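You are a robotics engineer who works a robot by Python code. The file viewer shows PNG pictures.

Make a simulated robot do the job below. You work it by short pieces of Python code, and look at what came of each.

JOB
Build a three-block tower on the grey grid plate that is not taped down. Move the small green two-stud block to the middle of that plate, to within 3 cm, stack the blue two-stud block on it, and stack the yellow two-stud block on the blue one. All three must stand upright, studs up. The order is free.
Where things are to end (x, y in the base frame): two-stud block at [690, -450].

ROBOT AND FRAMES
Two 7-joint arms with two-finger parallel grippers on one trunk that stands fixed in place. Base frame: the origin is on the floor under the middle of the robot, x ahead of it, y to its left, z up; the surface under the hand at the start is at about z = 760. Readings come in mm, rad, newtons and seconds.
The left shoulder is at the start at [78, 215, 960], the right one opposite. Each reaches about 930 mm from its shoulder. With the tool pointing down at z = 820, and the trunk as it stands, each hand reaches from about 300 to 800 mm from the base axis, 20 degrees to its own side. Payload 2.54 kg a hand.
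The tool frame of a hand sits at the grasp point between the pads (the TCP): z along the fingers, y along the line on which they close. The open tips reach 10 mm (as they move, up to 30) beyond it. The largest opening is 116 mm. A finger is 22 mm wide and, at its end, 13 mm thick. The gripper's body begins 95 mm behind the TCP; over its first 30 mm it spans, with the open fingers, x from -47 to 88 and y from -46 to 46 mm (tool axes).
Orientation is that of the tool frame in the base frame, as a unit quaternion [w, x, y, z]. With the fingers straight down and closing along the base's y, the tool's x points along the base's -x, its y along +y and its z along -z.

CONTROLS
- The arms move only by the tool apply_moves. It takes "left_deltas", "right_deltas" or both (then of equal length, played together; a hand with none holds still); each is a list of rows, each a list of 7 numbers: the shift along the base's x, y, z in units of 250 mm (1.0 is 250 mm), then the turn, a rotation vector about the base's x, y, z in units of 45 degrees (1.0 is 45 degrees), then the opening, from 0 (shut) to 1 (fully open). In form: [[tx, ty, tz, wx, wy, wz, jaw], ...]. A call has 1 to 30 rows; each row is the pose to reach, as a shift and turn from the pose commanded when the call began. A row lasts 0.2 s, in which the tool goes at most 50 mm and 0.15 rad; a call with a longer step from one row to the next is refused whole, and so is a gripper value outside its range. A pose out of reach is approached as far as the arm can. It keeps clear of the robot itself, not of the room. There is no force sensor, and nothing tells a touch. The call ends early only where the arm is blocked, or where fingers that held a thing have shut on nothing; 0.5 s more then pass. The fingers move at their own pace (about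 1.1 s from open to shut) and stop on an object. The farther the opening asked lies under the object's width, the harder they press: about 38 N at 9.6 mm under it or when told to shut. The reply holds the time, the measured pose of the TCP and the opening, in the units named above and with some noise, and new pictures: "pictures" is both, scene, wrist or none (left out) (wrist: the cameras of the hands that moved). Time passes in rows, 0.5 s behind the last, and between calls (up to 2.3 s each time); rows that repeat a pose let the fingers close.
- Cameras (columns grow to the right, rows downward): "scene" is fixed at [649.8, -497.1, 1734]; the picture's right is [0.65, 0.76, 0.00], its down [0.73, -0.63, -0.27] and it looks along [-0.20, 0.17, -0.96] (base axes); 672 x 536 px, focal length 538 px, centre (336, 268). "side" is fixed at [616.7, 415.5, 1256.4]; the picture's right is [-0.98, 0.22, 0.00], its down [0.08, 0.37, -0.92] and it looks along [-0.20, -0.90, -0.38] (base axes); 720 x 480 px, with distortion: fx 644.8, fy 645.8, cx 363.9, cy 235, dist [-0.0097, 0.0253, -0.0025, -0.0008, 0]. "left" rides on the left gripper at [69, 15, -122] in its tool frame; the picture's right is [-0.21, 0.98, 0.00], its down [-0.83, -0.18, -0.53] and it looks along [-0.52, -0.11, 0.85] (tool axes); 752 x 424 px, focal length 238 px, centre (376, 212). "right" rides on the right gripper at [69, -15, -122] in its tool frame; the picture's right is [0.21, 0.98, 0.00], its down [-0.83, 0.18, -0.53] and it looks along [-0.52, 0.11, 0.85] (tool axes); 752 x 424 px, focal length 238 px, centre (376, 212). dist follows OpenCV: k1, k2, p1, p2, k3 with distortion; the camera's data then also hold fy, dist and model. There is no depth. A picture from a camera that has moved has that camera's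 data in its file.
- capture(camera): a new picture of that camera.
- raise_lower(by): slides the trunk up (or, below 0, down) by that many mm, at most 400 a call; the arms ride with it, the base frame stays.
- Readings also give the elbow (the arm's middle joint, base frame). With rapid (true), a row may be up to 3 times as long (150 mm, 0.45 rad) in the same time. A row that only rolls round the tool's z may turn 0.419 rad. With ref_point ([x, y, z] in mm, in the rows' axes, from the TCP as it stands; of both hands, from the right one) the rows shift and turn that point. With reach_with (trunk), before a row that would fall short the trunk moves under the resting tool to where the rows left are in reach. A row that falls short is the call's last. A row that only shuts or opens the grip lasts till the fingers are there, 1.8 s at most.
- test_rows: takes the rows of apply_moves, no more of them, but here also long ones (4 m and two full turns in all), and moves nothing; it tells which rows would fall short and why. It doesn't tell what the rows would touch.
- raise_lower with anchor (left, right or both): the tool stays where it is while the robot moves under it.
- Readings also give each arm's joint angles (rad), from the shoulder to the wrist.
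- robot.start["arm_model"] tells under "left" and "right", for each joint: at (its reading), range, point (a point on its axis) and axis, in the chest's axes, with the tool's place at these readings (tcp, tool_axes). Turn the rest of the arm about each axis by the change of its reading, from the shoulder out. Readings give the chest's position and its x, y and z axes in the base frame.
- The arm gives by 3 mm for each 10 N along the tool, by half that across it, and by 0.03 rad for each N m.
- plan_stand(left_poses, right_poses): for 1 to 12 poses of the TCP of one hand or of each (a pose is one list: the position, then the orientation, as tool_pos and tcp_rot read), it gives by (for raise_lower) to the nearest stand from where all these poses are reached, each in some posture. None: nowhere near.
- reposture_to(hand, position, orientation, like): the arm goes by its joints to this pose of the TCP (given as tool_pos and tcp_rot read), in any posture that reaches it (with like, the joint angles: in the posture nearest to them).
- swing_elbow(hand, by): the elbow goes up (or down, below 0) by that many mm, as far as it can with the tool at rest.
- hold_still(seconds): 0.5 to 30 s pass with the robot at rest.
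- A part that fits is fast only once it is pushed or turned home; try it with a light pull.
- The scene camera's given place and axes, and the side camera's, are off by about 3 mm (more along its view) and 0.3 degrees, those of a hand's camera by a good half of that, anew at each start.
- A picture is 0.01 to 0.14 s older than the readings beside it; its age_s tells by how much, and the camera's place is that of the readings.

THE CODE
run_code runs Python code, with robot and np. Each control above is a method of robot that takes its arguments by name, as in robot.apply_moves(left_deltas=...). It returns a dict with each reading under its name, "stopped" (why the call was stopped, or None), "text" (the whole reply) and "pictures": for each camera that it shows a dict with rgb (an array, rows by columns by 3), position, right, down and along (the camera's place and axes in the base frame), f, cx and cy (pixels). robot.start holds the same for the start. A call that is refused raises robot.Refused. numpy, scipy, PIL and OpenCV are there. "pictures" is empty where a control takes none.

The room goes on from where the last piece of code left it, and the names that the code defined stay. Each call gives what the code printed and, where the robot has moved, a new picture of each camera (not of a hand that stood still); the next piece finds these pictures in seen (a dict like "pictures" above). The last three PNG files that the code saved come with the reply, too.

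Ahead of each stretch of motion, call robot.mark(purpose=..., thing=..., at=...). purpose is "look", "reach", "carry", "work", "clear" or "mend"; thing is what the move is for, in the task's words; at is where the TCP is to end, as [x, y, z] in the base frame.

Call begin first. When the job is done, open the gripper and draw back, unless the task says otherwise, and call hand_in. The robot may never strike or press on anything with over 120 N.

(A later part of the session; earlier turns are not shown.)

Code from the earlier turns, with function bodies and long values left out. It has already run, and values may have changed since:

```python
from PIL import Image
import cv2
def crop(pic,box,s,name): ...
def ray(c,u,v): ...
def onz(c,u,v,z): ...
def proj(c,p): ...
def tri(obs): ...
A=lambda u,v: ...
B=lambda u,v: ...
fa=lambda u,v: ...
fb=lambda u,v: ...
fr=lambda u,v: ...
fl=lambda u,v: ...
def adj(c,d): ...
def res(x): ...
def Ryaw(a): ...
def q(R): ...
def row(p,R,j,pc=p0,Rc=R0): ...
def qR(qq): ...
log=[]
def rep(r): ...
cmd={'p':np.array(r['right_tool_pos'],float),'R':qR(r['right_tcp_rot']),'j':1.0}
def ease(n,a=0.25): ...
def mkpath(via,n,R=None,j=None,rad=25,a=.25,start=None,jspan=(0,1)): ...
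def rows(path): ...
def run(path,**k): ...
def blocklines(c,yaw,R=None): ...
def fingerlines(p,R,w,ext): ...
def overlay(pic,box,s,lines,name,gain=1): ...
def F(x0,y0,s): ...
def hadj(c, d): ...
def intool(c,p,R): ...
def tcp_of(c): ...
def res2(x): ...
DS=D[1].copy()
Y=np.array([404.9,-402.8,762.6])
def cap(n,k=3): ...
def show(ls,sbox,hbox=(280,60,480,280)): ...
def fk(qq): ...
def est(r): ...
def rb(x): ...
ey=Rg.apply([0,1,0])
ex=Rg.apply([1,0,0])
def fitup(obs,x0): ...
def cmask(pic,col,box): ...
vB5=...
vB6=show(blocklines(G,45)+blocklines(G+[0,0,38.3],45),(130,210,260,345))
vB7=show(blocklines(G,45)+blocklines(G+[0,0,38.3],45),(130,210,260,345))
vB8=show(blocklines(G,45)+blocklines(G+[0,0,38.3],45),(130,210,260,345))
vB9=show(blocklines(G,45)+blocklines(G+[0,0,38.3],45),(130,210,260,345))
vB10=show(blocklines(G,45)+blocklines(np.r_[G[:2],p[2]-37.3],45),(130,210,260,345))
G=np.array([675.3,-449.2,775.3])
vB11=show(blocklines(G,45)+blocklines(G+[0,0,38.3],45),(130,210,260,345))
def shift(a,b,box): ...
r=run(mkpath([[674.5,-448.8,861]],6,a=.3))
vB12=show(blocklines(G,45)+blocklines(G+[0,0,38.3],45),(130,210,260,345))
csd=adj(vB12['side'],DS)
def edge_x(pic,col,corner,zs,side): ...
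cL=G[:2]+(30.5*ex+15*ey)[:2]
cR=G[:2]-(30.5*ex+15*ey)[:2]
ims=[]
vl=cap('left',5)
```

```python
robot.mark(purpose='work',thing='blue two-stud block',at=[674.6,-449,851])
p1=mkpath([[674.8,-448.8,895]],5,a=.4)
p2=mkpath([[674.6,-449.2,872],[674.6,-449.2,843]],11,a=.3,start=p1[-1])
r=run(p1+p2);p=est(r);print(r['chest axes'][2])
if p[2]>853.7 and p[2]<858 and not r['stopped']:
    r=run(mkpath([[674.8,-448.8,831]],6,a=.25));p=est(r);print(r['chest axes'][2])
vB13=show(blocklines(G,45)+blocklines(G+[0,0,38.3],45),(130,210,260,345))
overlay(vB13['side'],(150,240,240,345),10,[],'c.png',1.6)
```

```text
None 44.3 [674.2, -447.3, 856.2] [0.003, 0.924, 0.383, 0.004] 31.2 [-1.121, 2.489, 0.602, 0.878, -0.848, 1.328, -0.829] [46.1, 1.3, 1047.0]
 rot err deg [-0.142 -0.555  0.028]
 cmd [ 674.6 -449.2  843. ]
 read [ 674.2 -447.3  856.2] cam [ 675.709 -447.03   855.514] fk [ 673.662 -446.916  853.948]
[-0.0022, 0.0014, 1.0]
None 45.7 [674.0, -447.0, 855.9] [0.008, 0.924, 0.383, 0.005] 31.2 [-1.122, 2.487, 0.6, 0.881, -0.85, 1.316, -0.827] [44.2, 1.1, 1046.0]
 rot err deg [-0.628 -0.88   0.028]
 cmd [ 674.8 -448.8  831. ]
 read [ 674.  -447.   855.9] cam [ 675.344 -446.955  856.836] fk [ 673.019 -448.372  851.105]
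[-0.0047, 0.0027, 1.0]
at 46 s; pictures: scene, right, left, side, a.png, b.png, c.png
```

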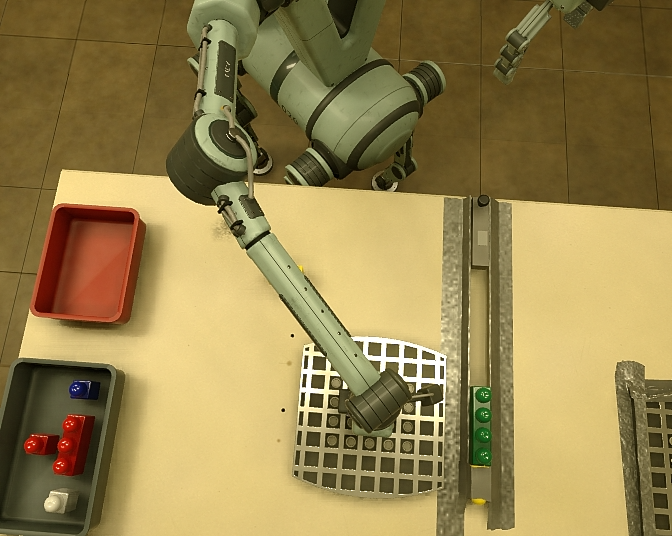

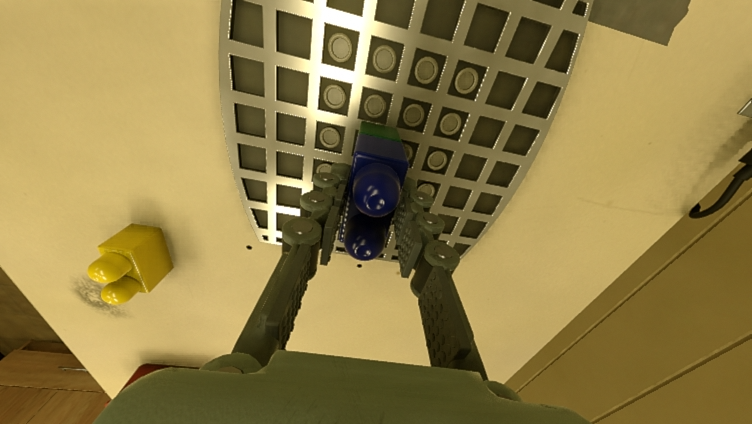

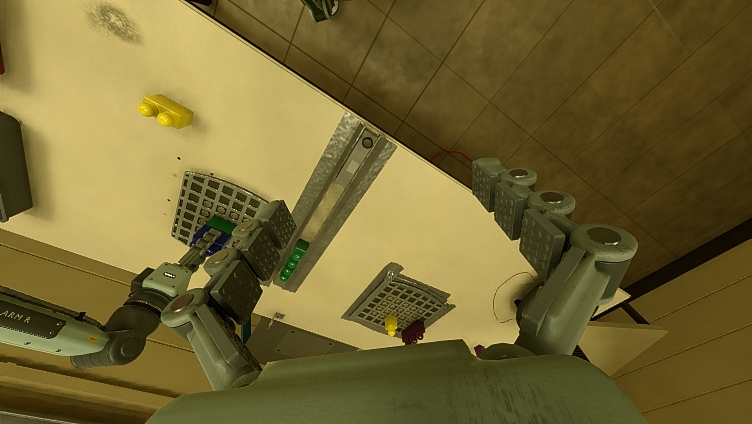

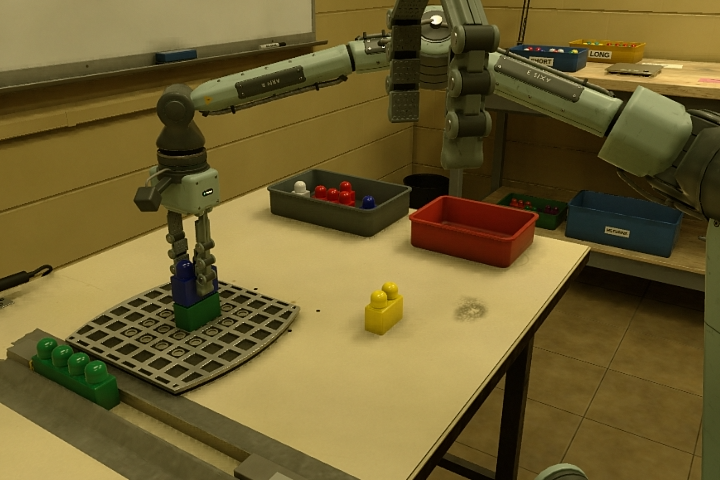

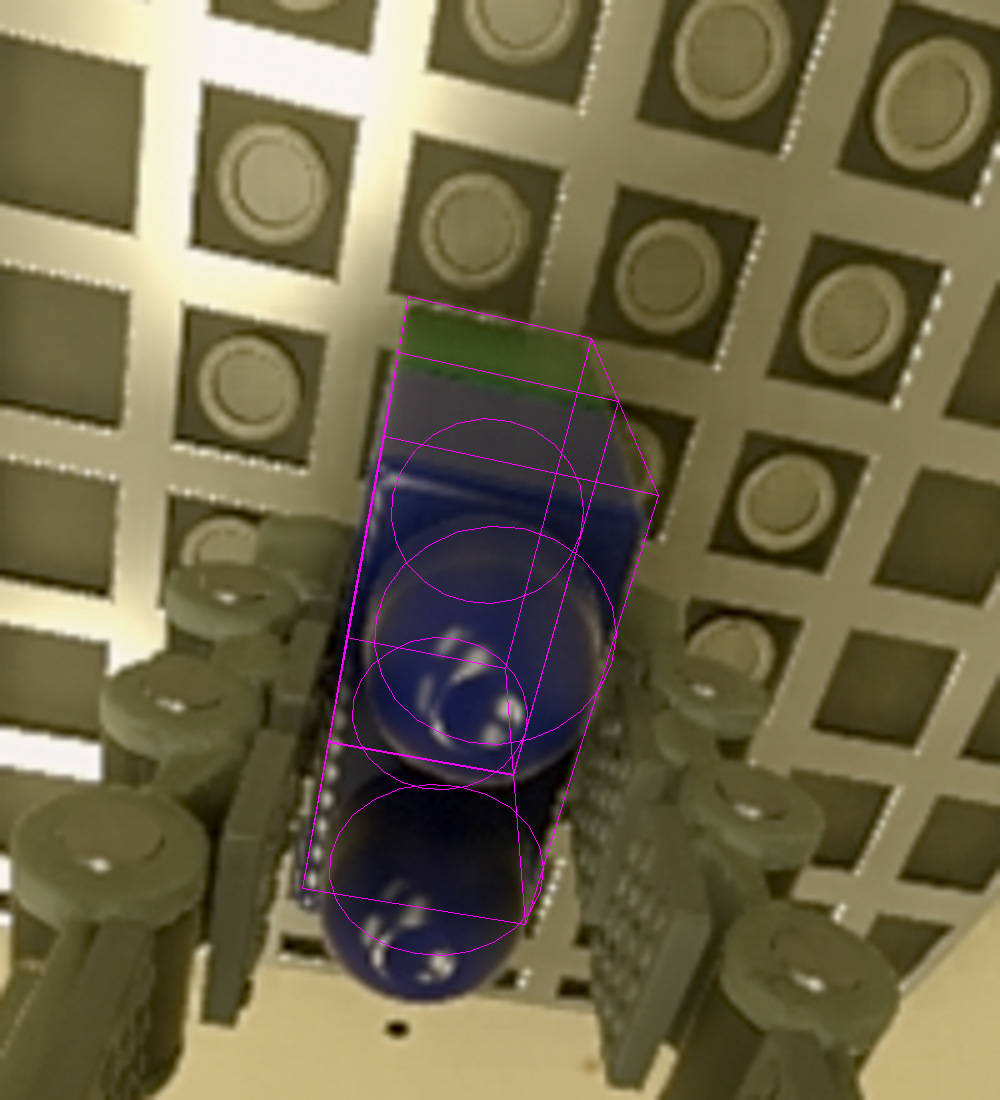

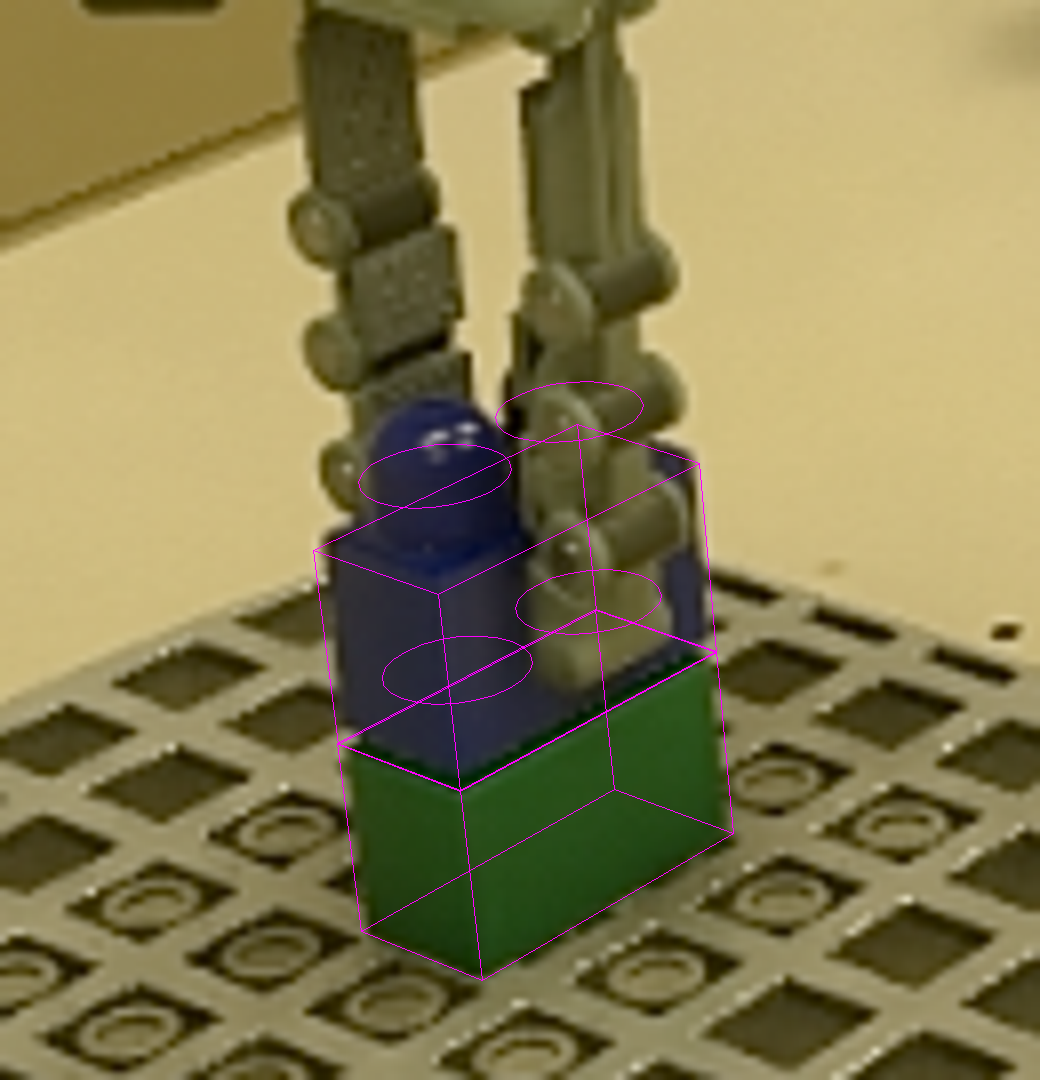

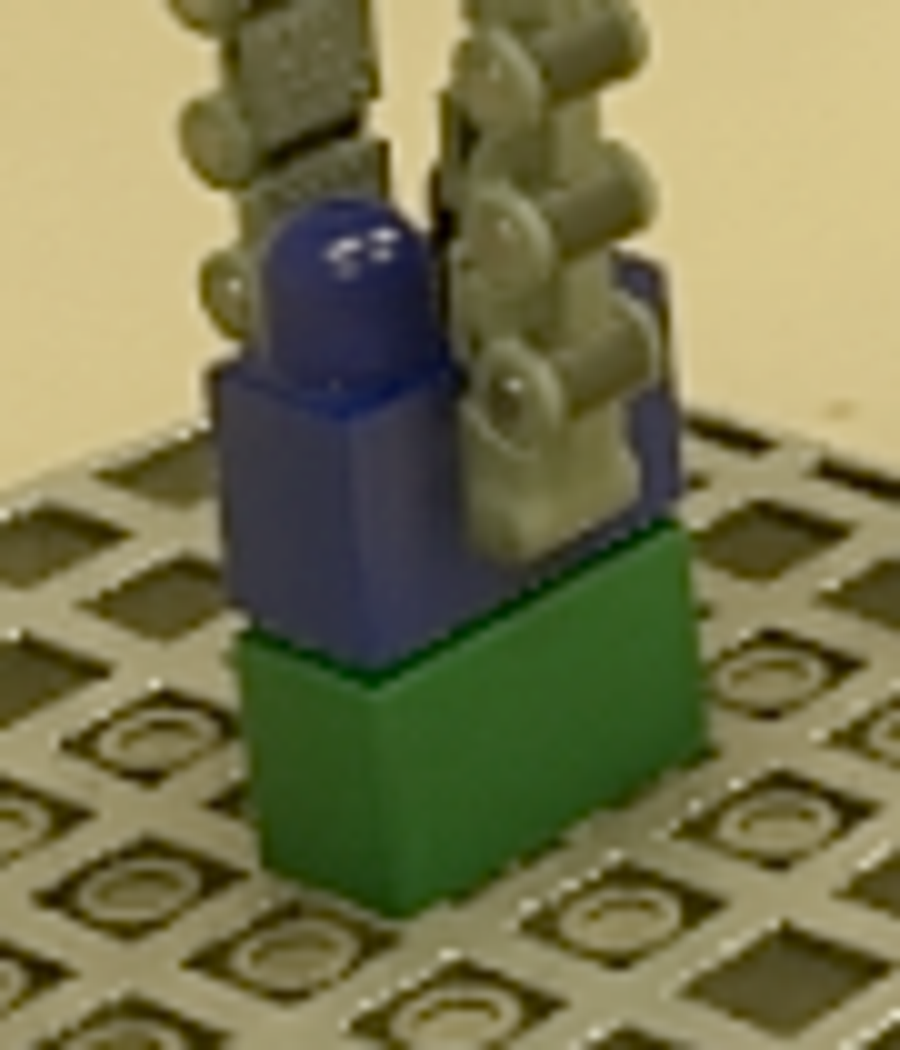

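```python
robot.mark(purpose='work',thing='blue two-stud block',at=[675,-448.5,859])
r=run(mkpath([[675,-448.5,859]],8,a=.3));p=est(r)
vB14=show(blocklines(G,45)+blocklines(G+[0,0,42.5],45),(130,210,260,345))
overlay(vB14['side'],(150,240,240,345),10,[],'c.png',1.6)
```

```text
None 47.8 [674.3, -448.4, 859.3] [-0.001, 0.924, 0.383, 0.002] 31.2 [-1.11, 2.491, 0.597, 0.873, -0.838, 1.342, -0.834] [47.8, 0.4, 1045.1]
 rot err deg [ 0.194 -0.168  0.028]
 cmd [ 675.  -448.5  859. ]
 read [ 674.3 -448.4  859.3] cam [ 675.738 -447.614  859.097] fk [ 674.577 -447.715  858.958]
at 48 s; pictures: scene, right, left, side, a.png, b.png, c.png
```

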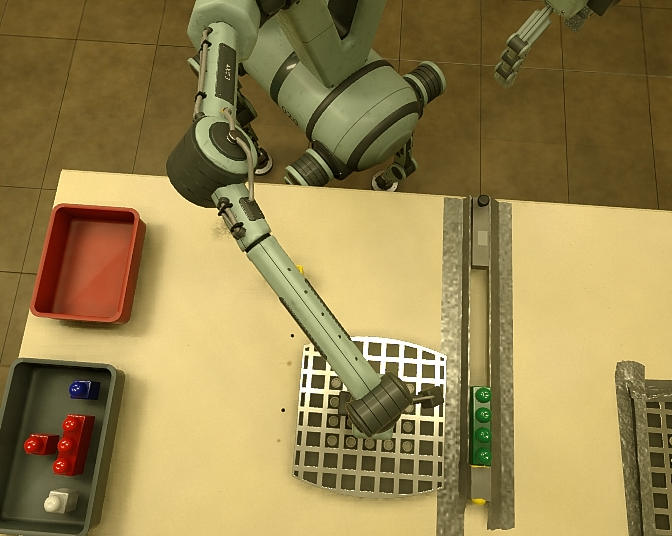

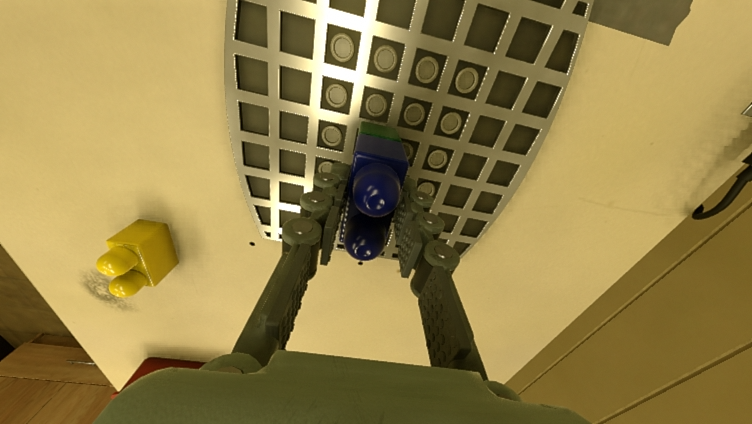

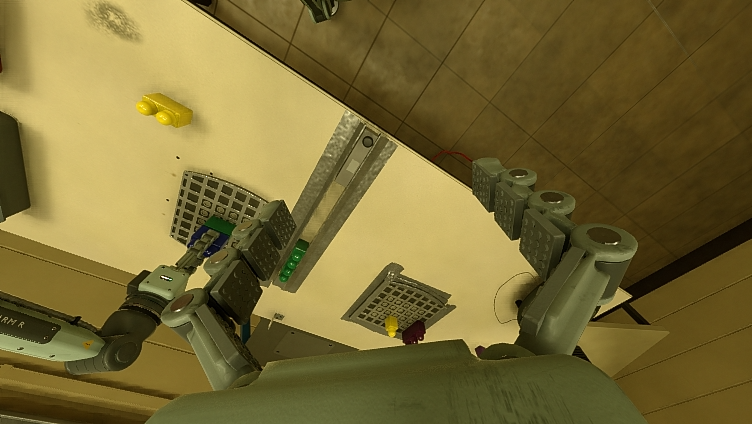

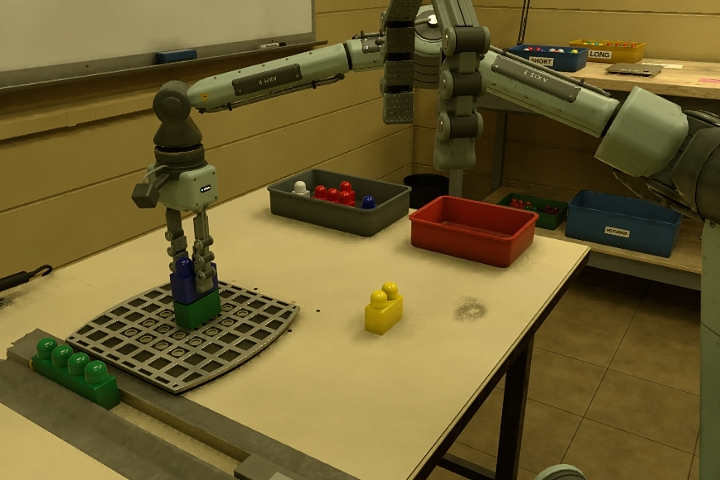

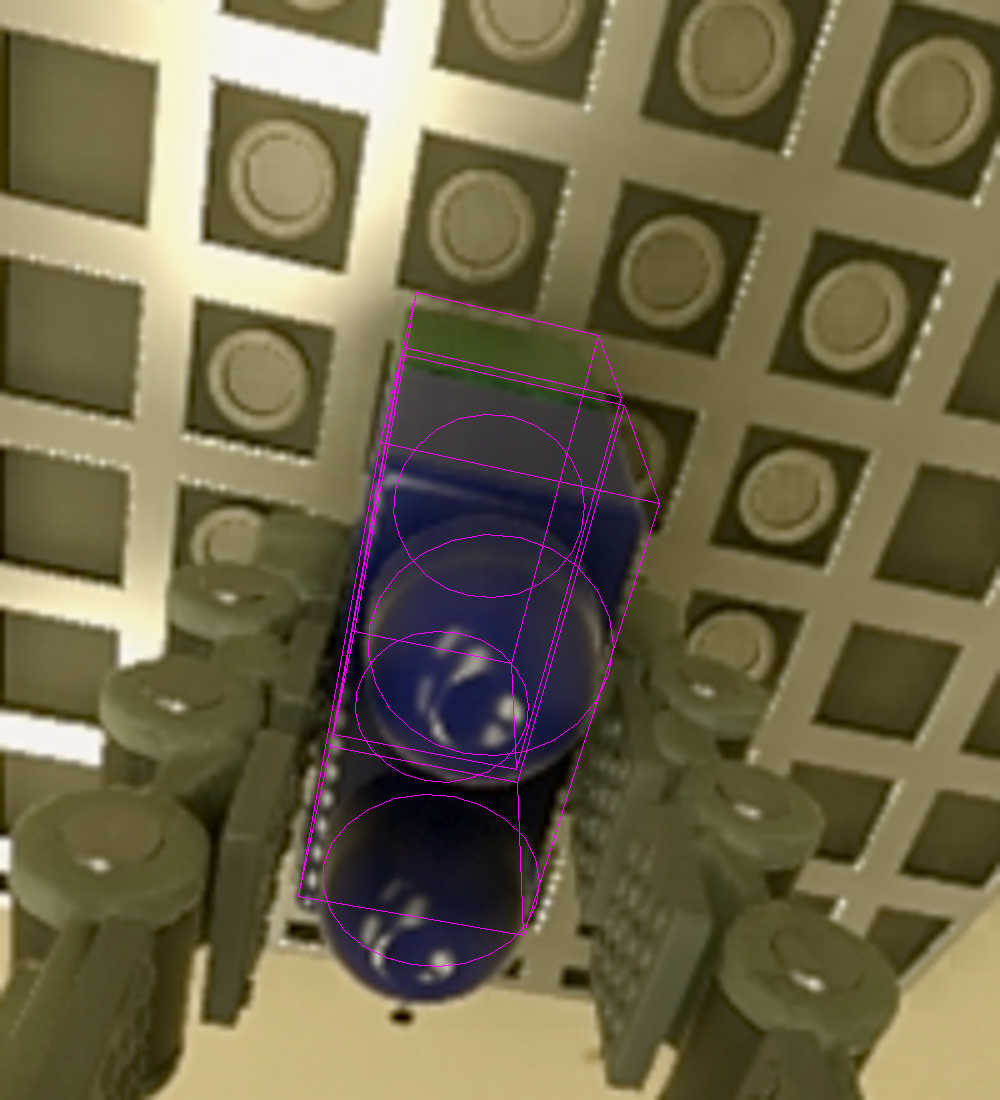

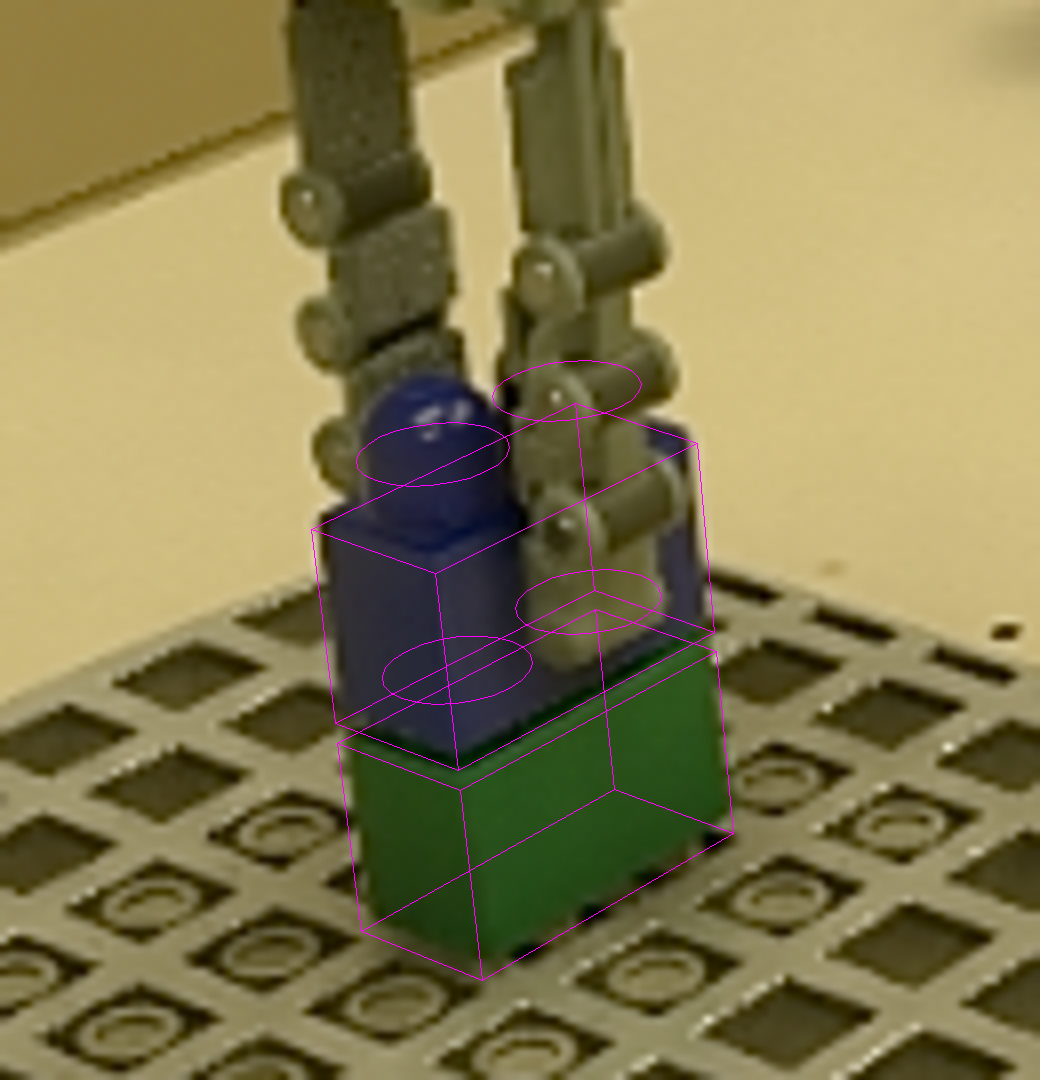

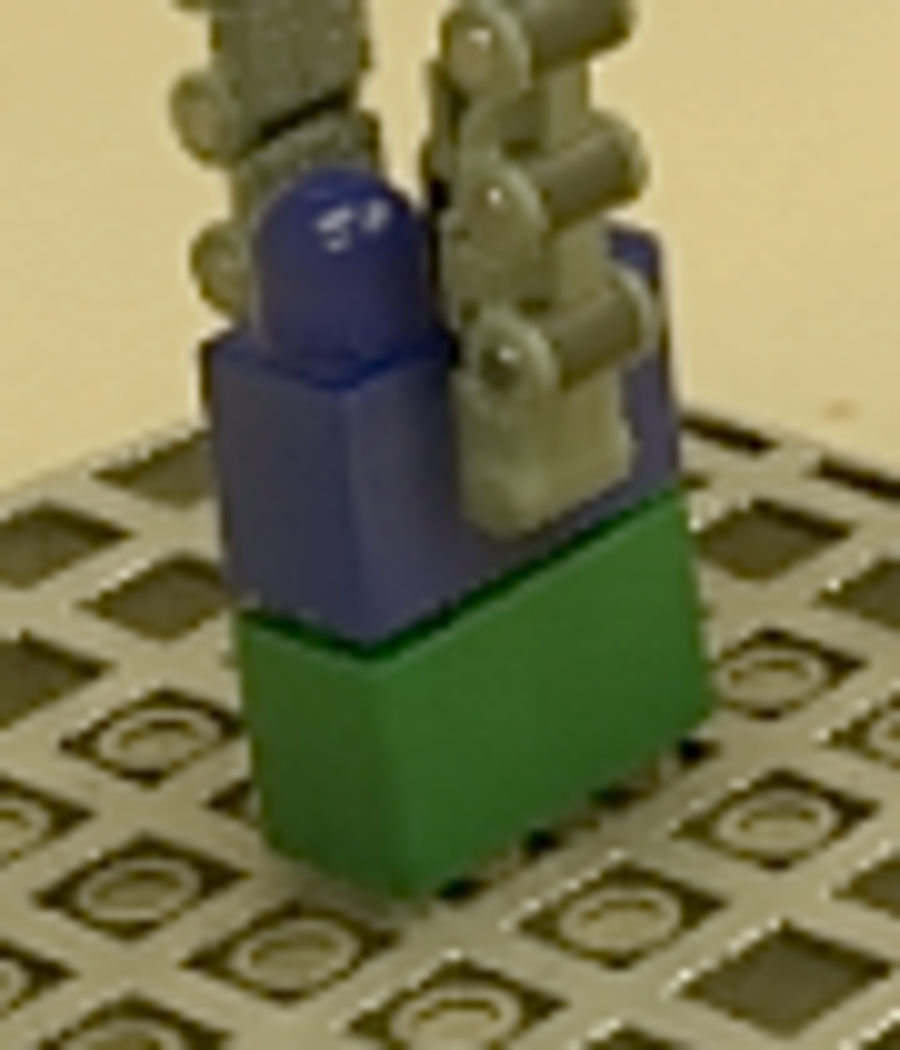

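```python
v_a=cap('side')
robot.mark(purpose='work',thing='blue two-stud block',at=[675,-448.5,864])
r=run(mkpath([[675,-448.5,864]],2,a=.3));p=est(r)
v_b=cap('side')
def strip(vs,box=(160,245,235,340),s=6,name='a.png'):
    Image.fromarray(np.hstack([cv2.resize(np.clip(255*(v['rgb']/255.)**(1/1.6),0,255).astype('uint8')[box[1]:box[3],box[0]:box[2]],None,fx=s,fy=s,interpolation=cv2.INTER_CUBIC) for v in vs])).save(name)
strip([vB13['side'],v_a,v_b],s=7)
```

```text
None 48.5 [674.9, -447.4, 863.9] [-0.001, 0.924, 0.383, 0.002] 31.2 [-1.103, 2.492, 0.597, 0.873, -0.838, 1.347, -0.834] [47.8, 0.4, 1045.1]
 rot err deg [ 0.194 -0.168  0.028]
 cmd [ 675.  -448.5  864. ]
 read [ 674.9 -447.4  863.9] cam [ 676.203 -448.836  864.409] fk [ 674.899 -447.208  863.237]
at 49 s; pictures: scene, right, side, a.png
```

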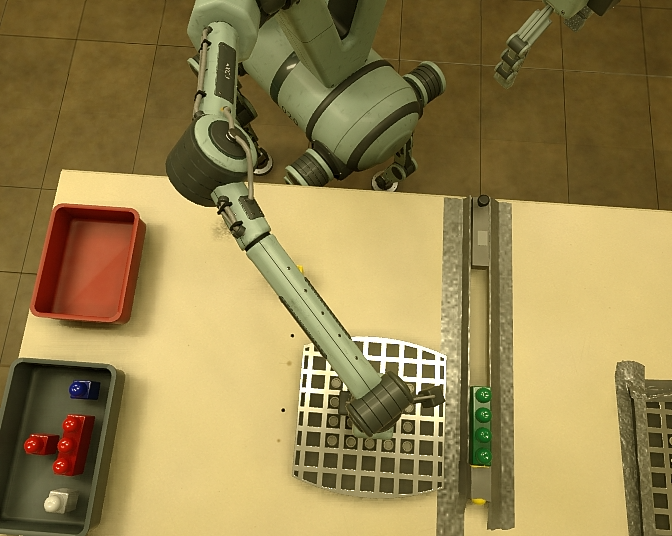

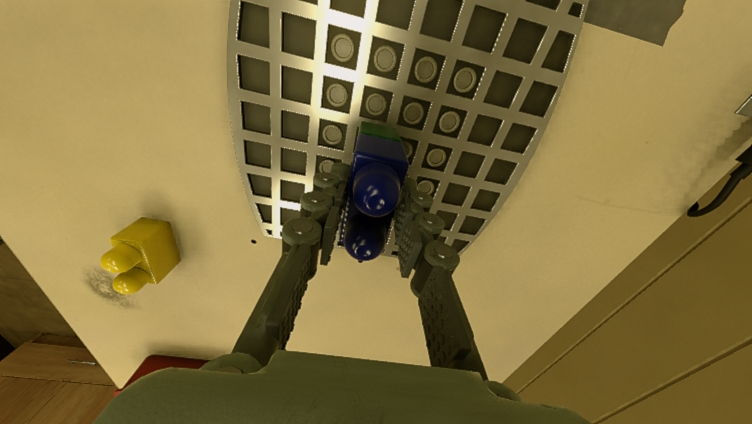

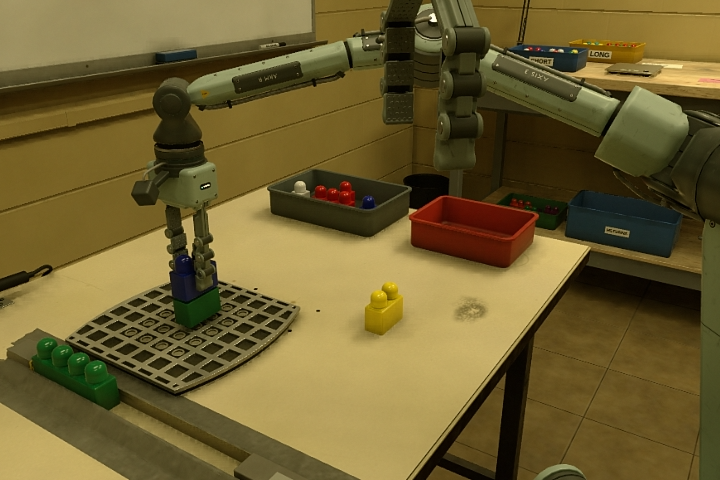

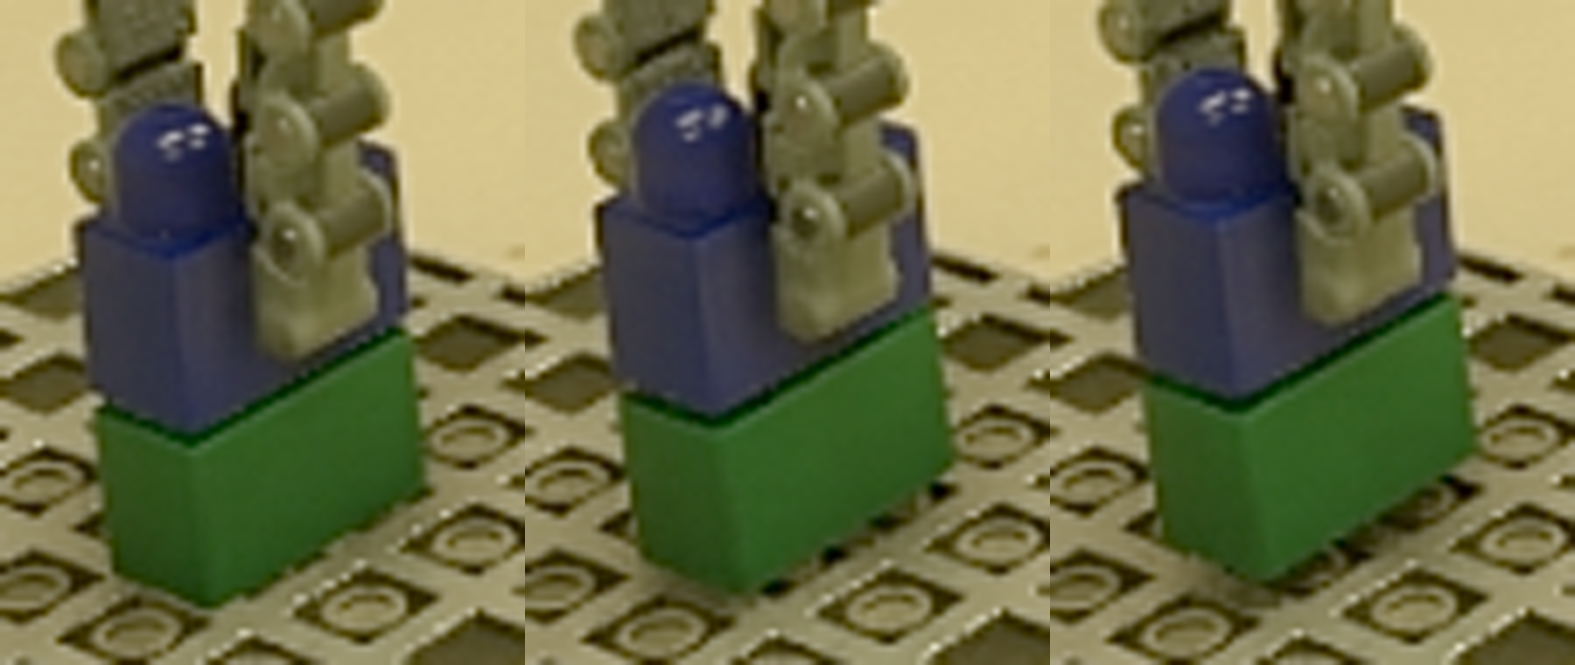

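```python
robot.mark(purpose='carry',thing='blue two-stud block',at=[677,-448.5,855])
r=run(mkpath([[677,-448.8,860],[677,-448.8,855.3]],4,a=.3,rad=3));pB=est(r);print(r['chest axes'][2])
robot.mark(purpose='clear',thing='blue two-stud block',at=[677,-448.8,925])
st=dict(cmd,j=.58)
r=run([st]+mkpath([[677,-448.8,925]],5,a=.35,start=st));est(r)
G=np.r_[pB[:2],775.3]
vB15=show(blocklines(G,45)+blocklines(G+[0,0,42.5],45),(130,210,260,345),(300,80,460,240))
```

```text
None 49.9 [676.3, -449.1, 855.0] [0.0, 0.924, 0.383, 0.003] 31.2 [-1.119, 2.492, 0.597, 0.867, -0.834, 1.335, -0.838] [47.6, 0.5, 1045.2]
 rot err deg [ 0.132 -0.318  0.028]
 cmd [ 677.  -448.8  855.3]
 read [ 676.3 -449.1  855. ] cam [ 677.551 -448.717  857.171] fk [ 675.63  -448.146  855.15 ]
[-0.0003, 0.0002, 1.0]
None 52.4 [676.4, -448.9, 922.6] [0.0, 0.924, 0.383, 0.003] 67.0 [-1.037, 2.524, 0.593, 0.801, -0.815, 1.459, -0.862] [47.8, 0.4, 1045.1]
 rot err deg [ 0.132 -0.318  0.028]
 cmd [ 677.  -448.8  925. ]
 read [ 676.4 -448.9  922.6] cam [ 677.27  -448.598  922.343] fk [ 676.303 -448.026  922.031]
at 52 s; pictures: scene, right, side, a.png, b.png
```

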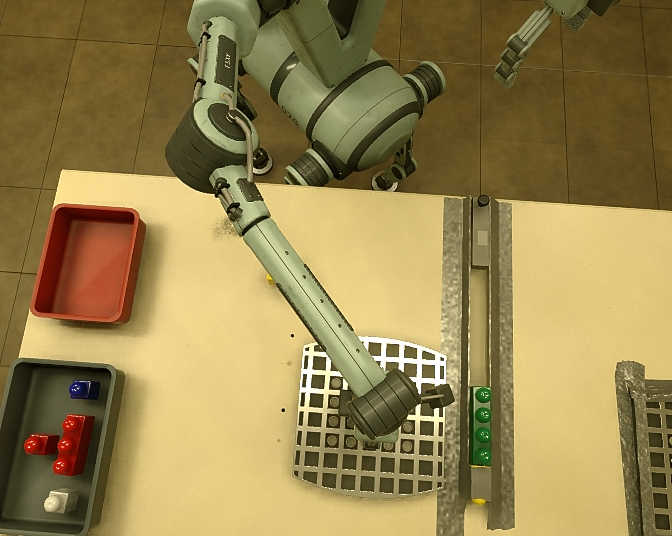

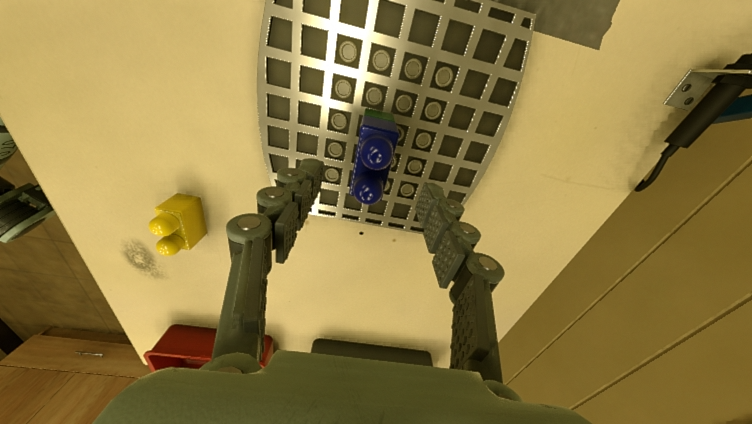

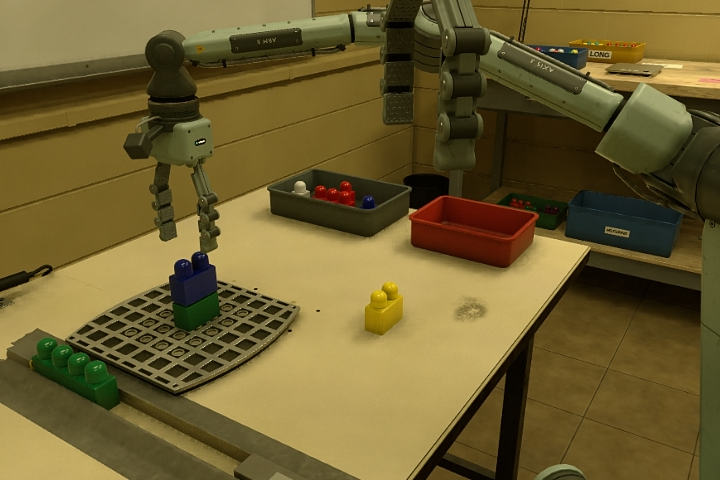

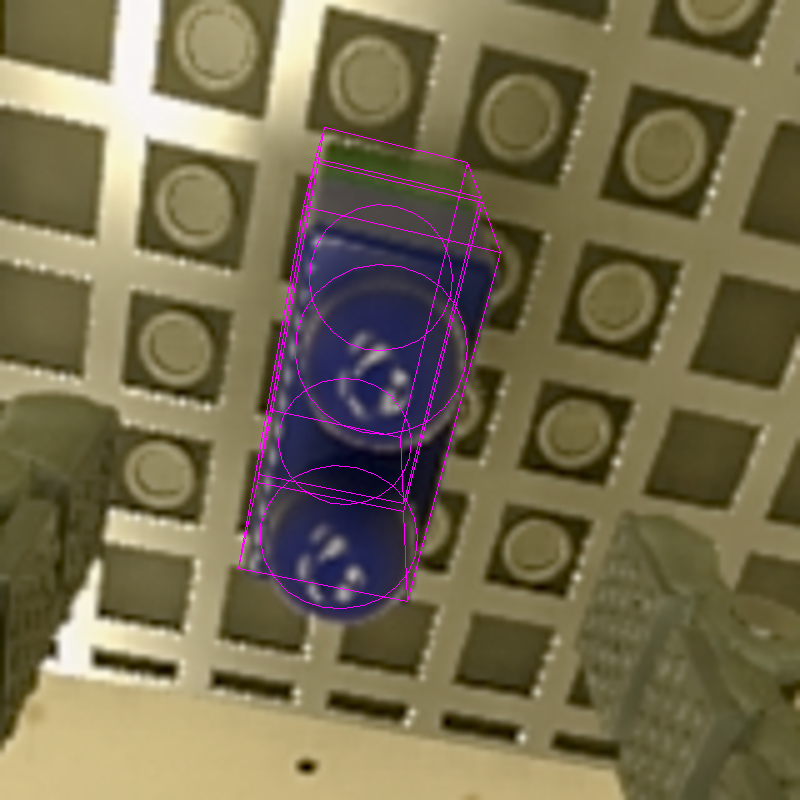

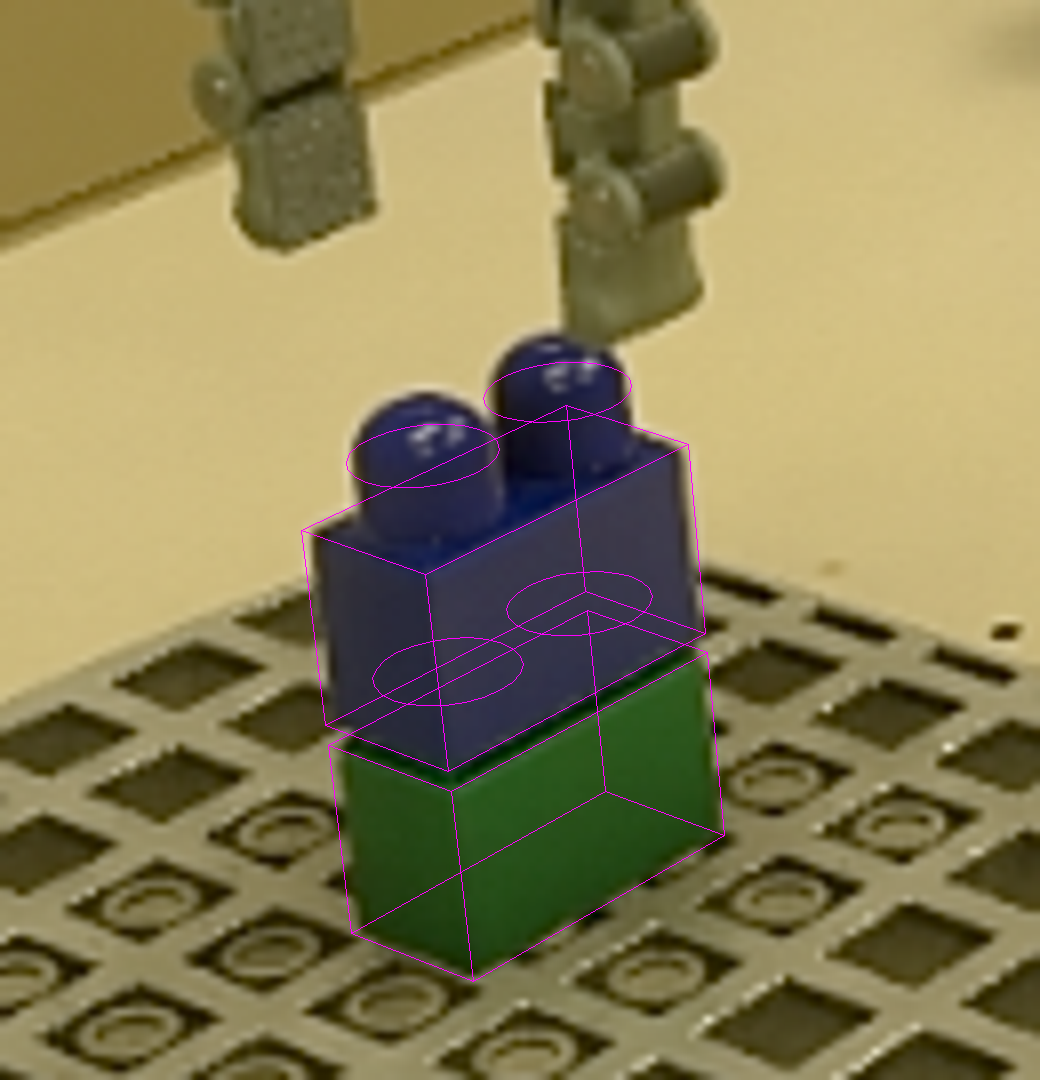

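```python
G=np.array([676,-449.4,775.3])
robot.mark(purpose='reach',thing='yellow two-stud block',at=[404.9,-402.8,801])
path=mkpath([[580,-432,925],[404.9,-402.8,885],[404.9,-402.8,865]],13,rad=40,a=.35)
t=robot.test_rows(right_deltas=rows(path))['text'];print(t)
if 'every row' in t:
    r=run(path);est(r)
    vY0=show(blocklines(Y,45),(320,220,450,350),(300,80,460,240))
```

```text
every row is in reach
None 55.7 [403.5, -403.9, 864.0] [0.002, 0.924, 0.383, 0.001] 67.0 [-0.017, 1.827, 0.033, 2.098, -1.344, 1.454, -0.265] [47.8, 0.4, 1044.6]
 rot err deg [-0.168 -0.194  0.028]
 cmd [ 404.9 -402.8  865. ]
 read [ 403.5 -403.9  864. ] cam [ 404.349 -402.358  865.5  ] fk [ 403.282 -402.037  864.206]
at 56 s; pictures: scene, right, side, a.png, b.png
```

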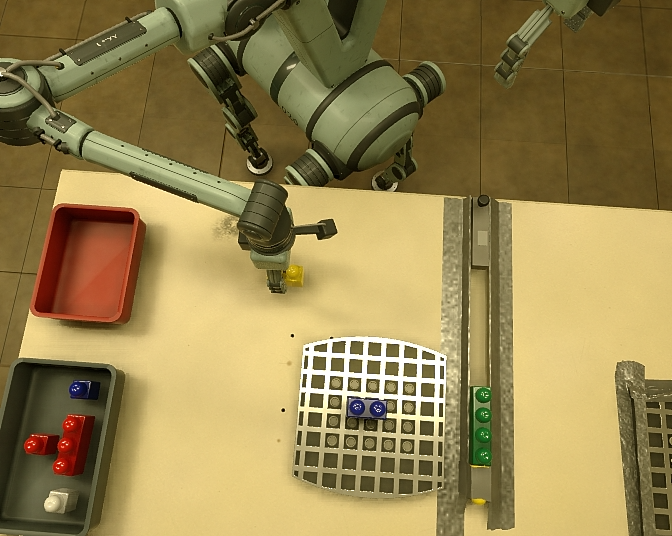

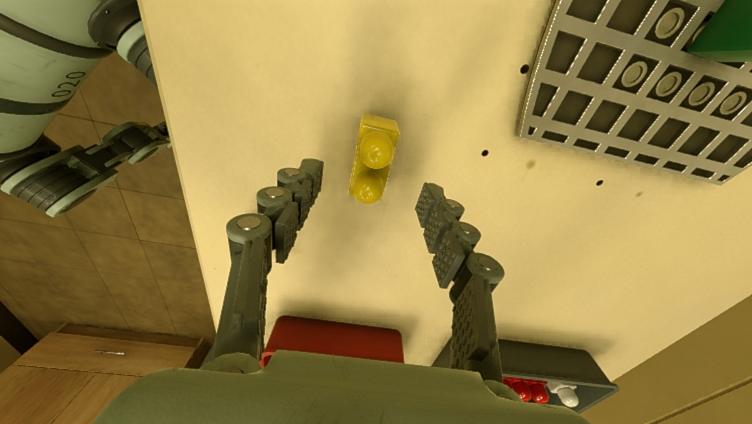

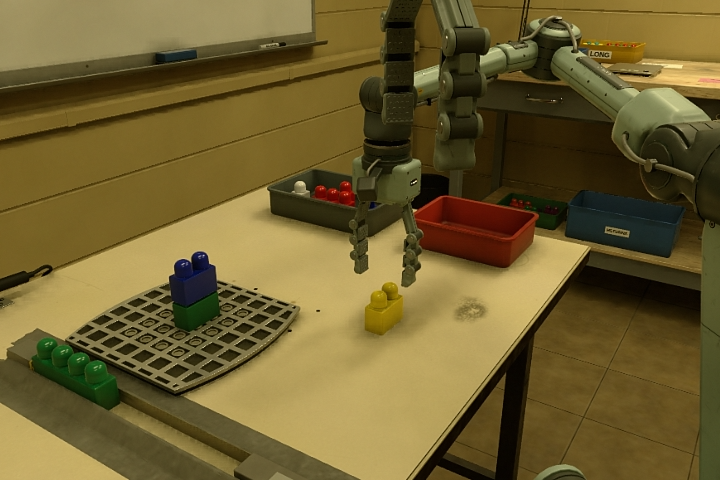

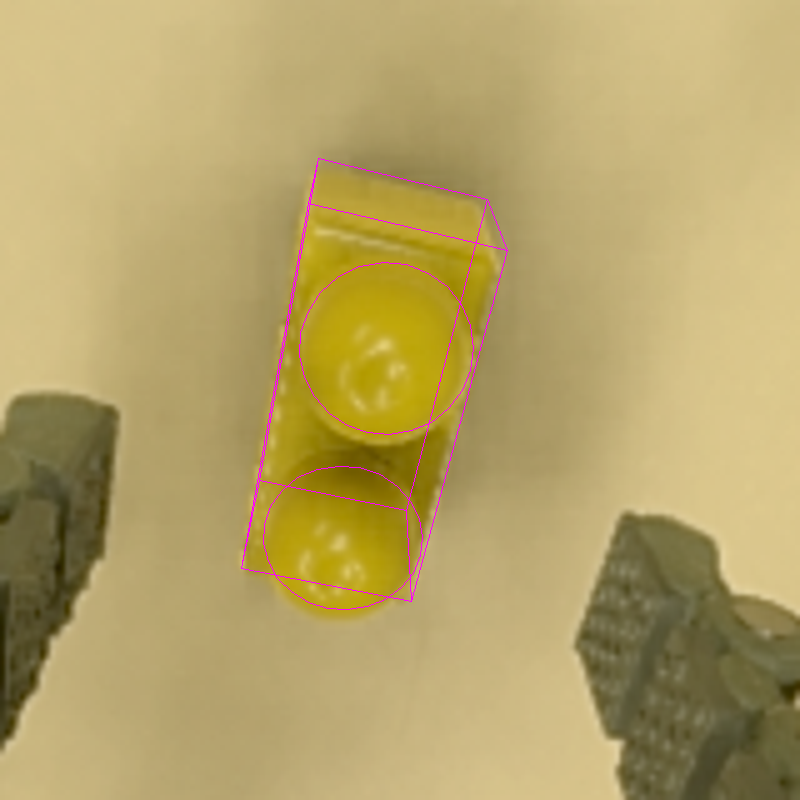

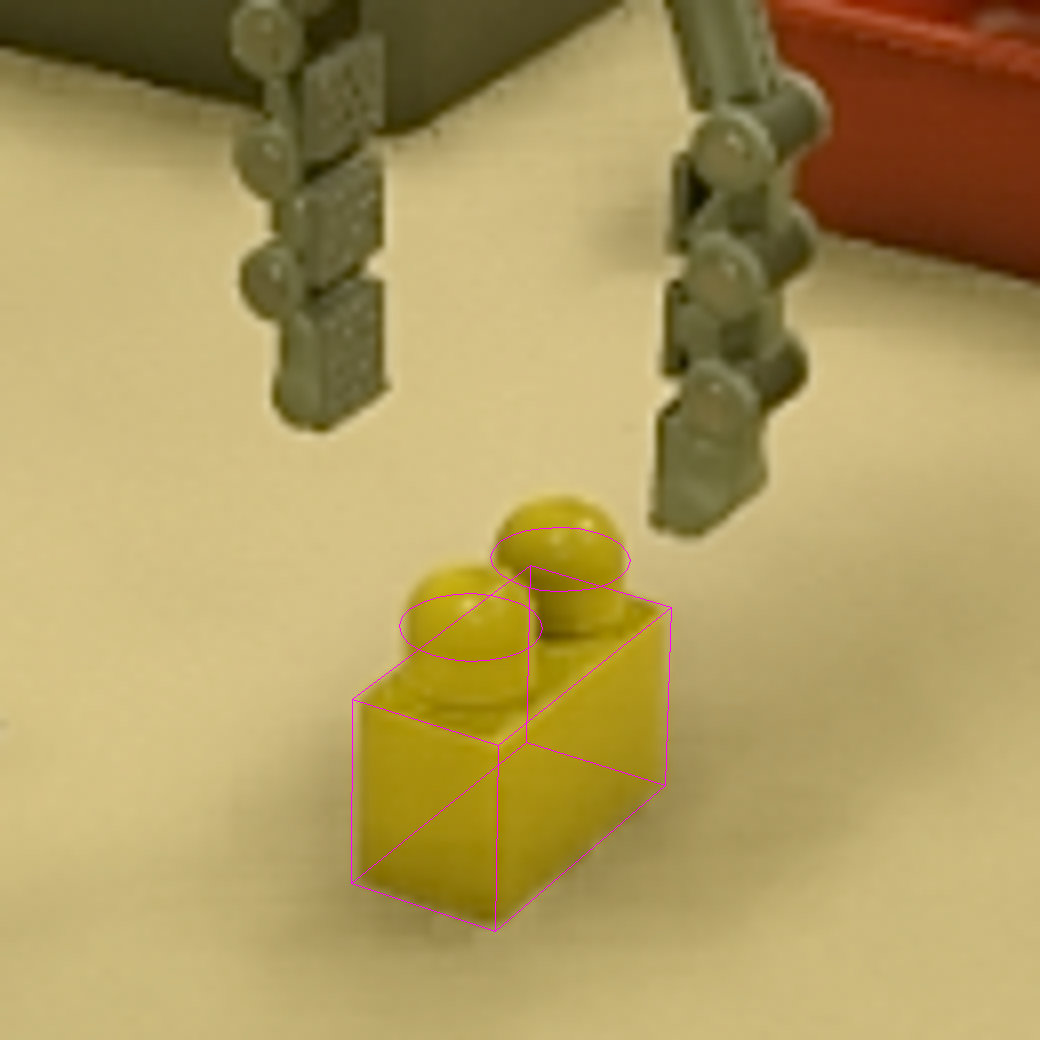

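```python
robot.mark(purpose='reach',thing='yellow two-stud block',at=[404.9,-402.6,801.5])
r=run(mkpath([[404.9,-402.6,801.5]],6,a=.35));pY=est(r)
m=cmask(r['pictures']['right'],'y',(320,100,430,280));print(m)
if abs(m[0]-374)<5 and abs(m[1]-197)<15 and m[2]>2000:
    r=run([dict(cmd,j=.15)]);pY=est(r);vY1=r['pictures']
    if 28<r['right_width']<34:
        robot.mark(purpose='carry',thing='yellow two-stud block',at=[676.5,-449,898])
        path=mkpath([[404.9,-402.6,850],[570,-430,945],[676.8,-448.8,950],[676.8,-448.8,929]],20,rad=35,a=.35)
        t=robot.test_rows(right_deltas=rows(path))['text'];print(t)
        if 'every row' in t:
            r=run(path);p=est(r)
            vY2=show(blocklines(G+[0,0,42.5],45)+blocklines(np.r_[G[:2],p[2]-37.5],45),(125,185,255,345))
```

```text
None 57.4 [404.9, -402.1, 800.6] [0.002, 0.924, 0.383, 0.001] 67.0 [-0.19, 1.791, 0.033, 2.107, -1.466, 1.323, -0.237] [47.8, 0.4, 1044.6]
 rot err deg [-0.168 -0.194  0.028]
 cmd [ 404.9 -402.6  801.5]
 read [ 404.9 -402.1  800.6] cam [ 406.126 -401.167  800.884] fk [ 404.748 -401.47   800.481]
[ 371.522  193.864 5334.   ]
None 58.5 [405.1, -402.1, 800.7] [0.002, 0.924, 0.383, 0.002] 31.1 [-0.19, 1.791, 0.033, 2.108, -1.468, 1.323, -0.237] [47.8, 0.4, 1044.6]
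 rot err deg [-0.124 -0.299  0.028]
 cmd [ 404.9 -402.6  801.5]
 read [ 405.1 -402.1  800.7] cam [ 406.315 -401.182  800.964] fk [ 404.767 -401.529  800.442]
every row is in reach
None 62.8 [675.7, -449.0, 928.4] [0.002, 0.924, 0.382, 0.002] 31.1 [-1.03, 2.525, 0.597, 0.792, -0.822, 1.475, -0.864] [47.8, 0.3, 1044.6]
 rot err deg [-0.124 -0.299 -0.078]
 cmd [ 676.8 -448.8  929. ]
 read [ 675.7 -449.   928.4] cam [ 677.237 -449.68   928.884] fk [ 675.412 -450.179  928.648]
at 63 s; pictures: scene, right, side, a.png, b.png
```

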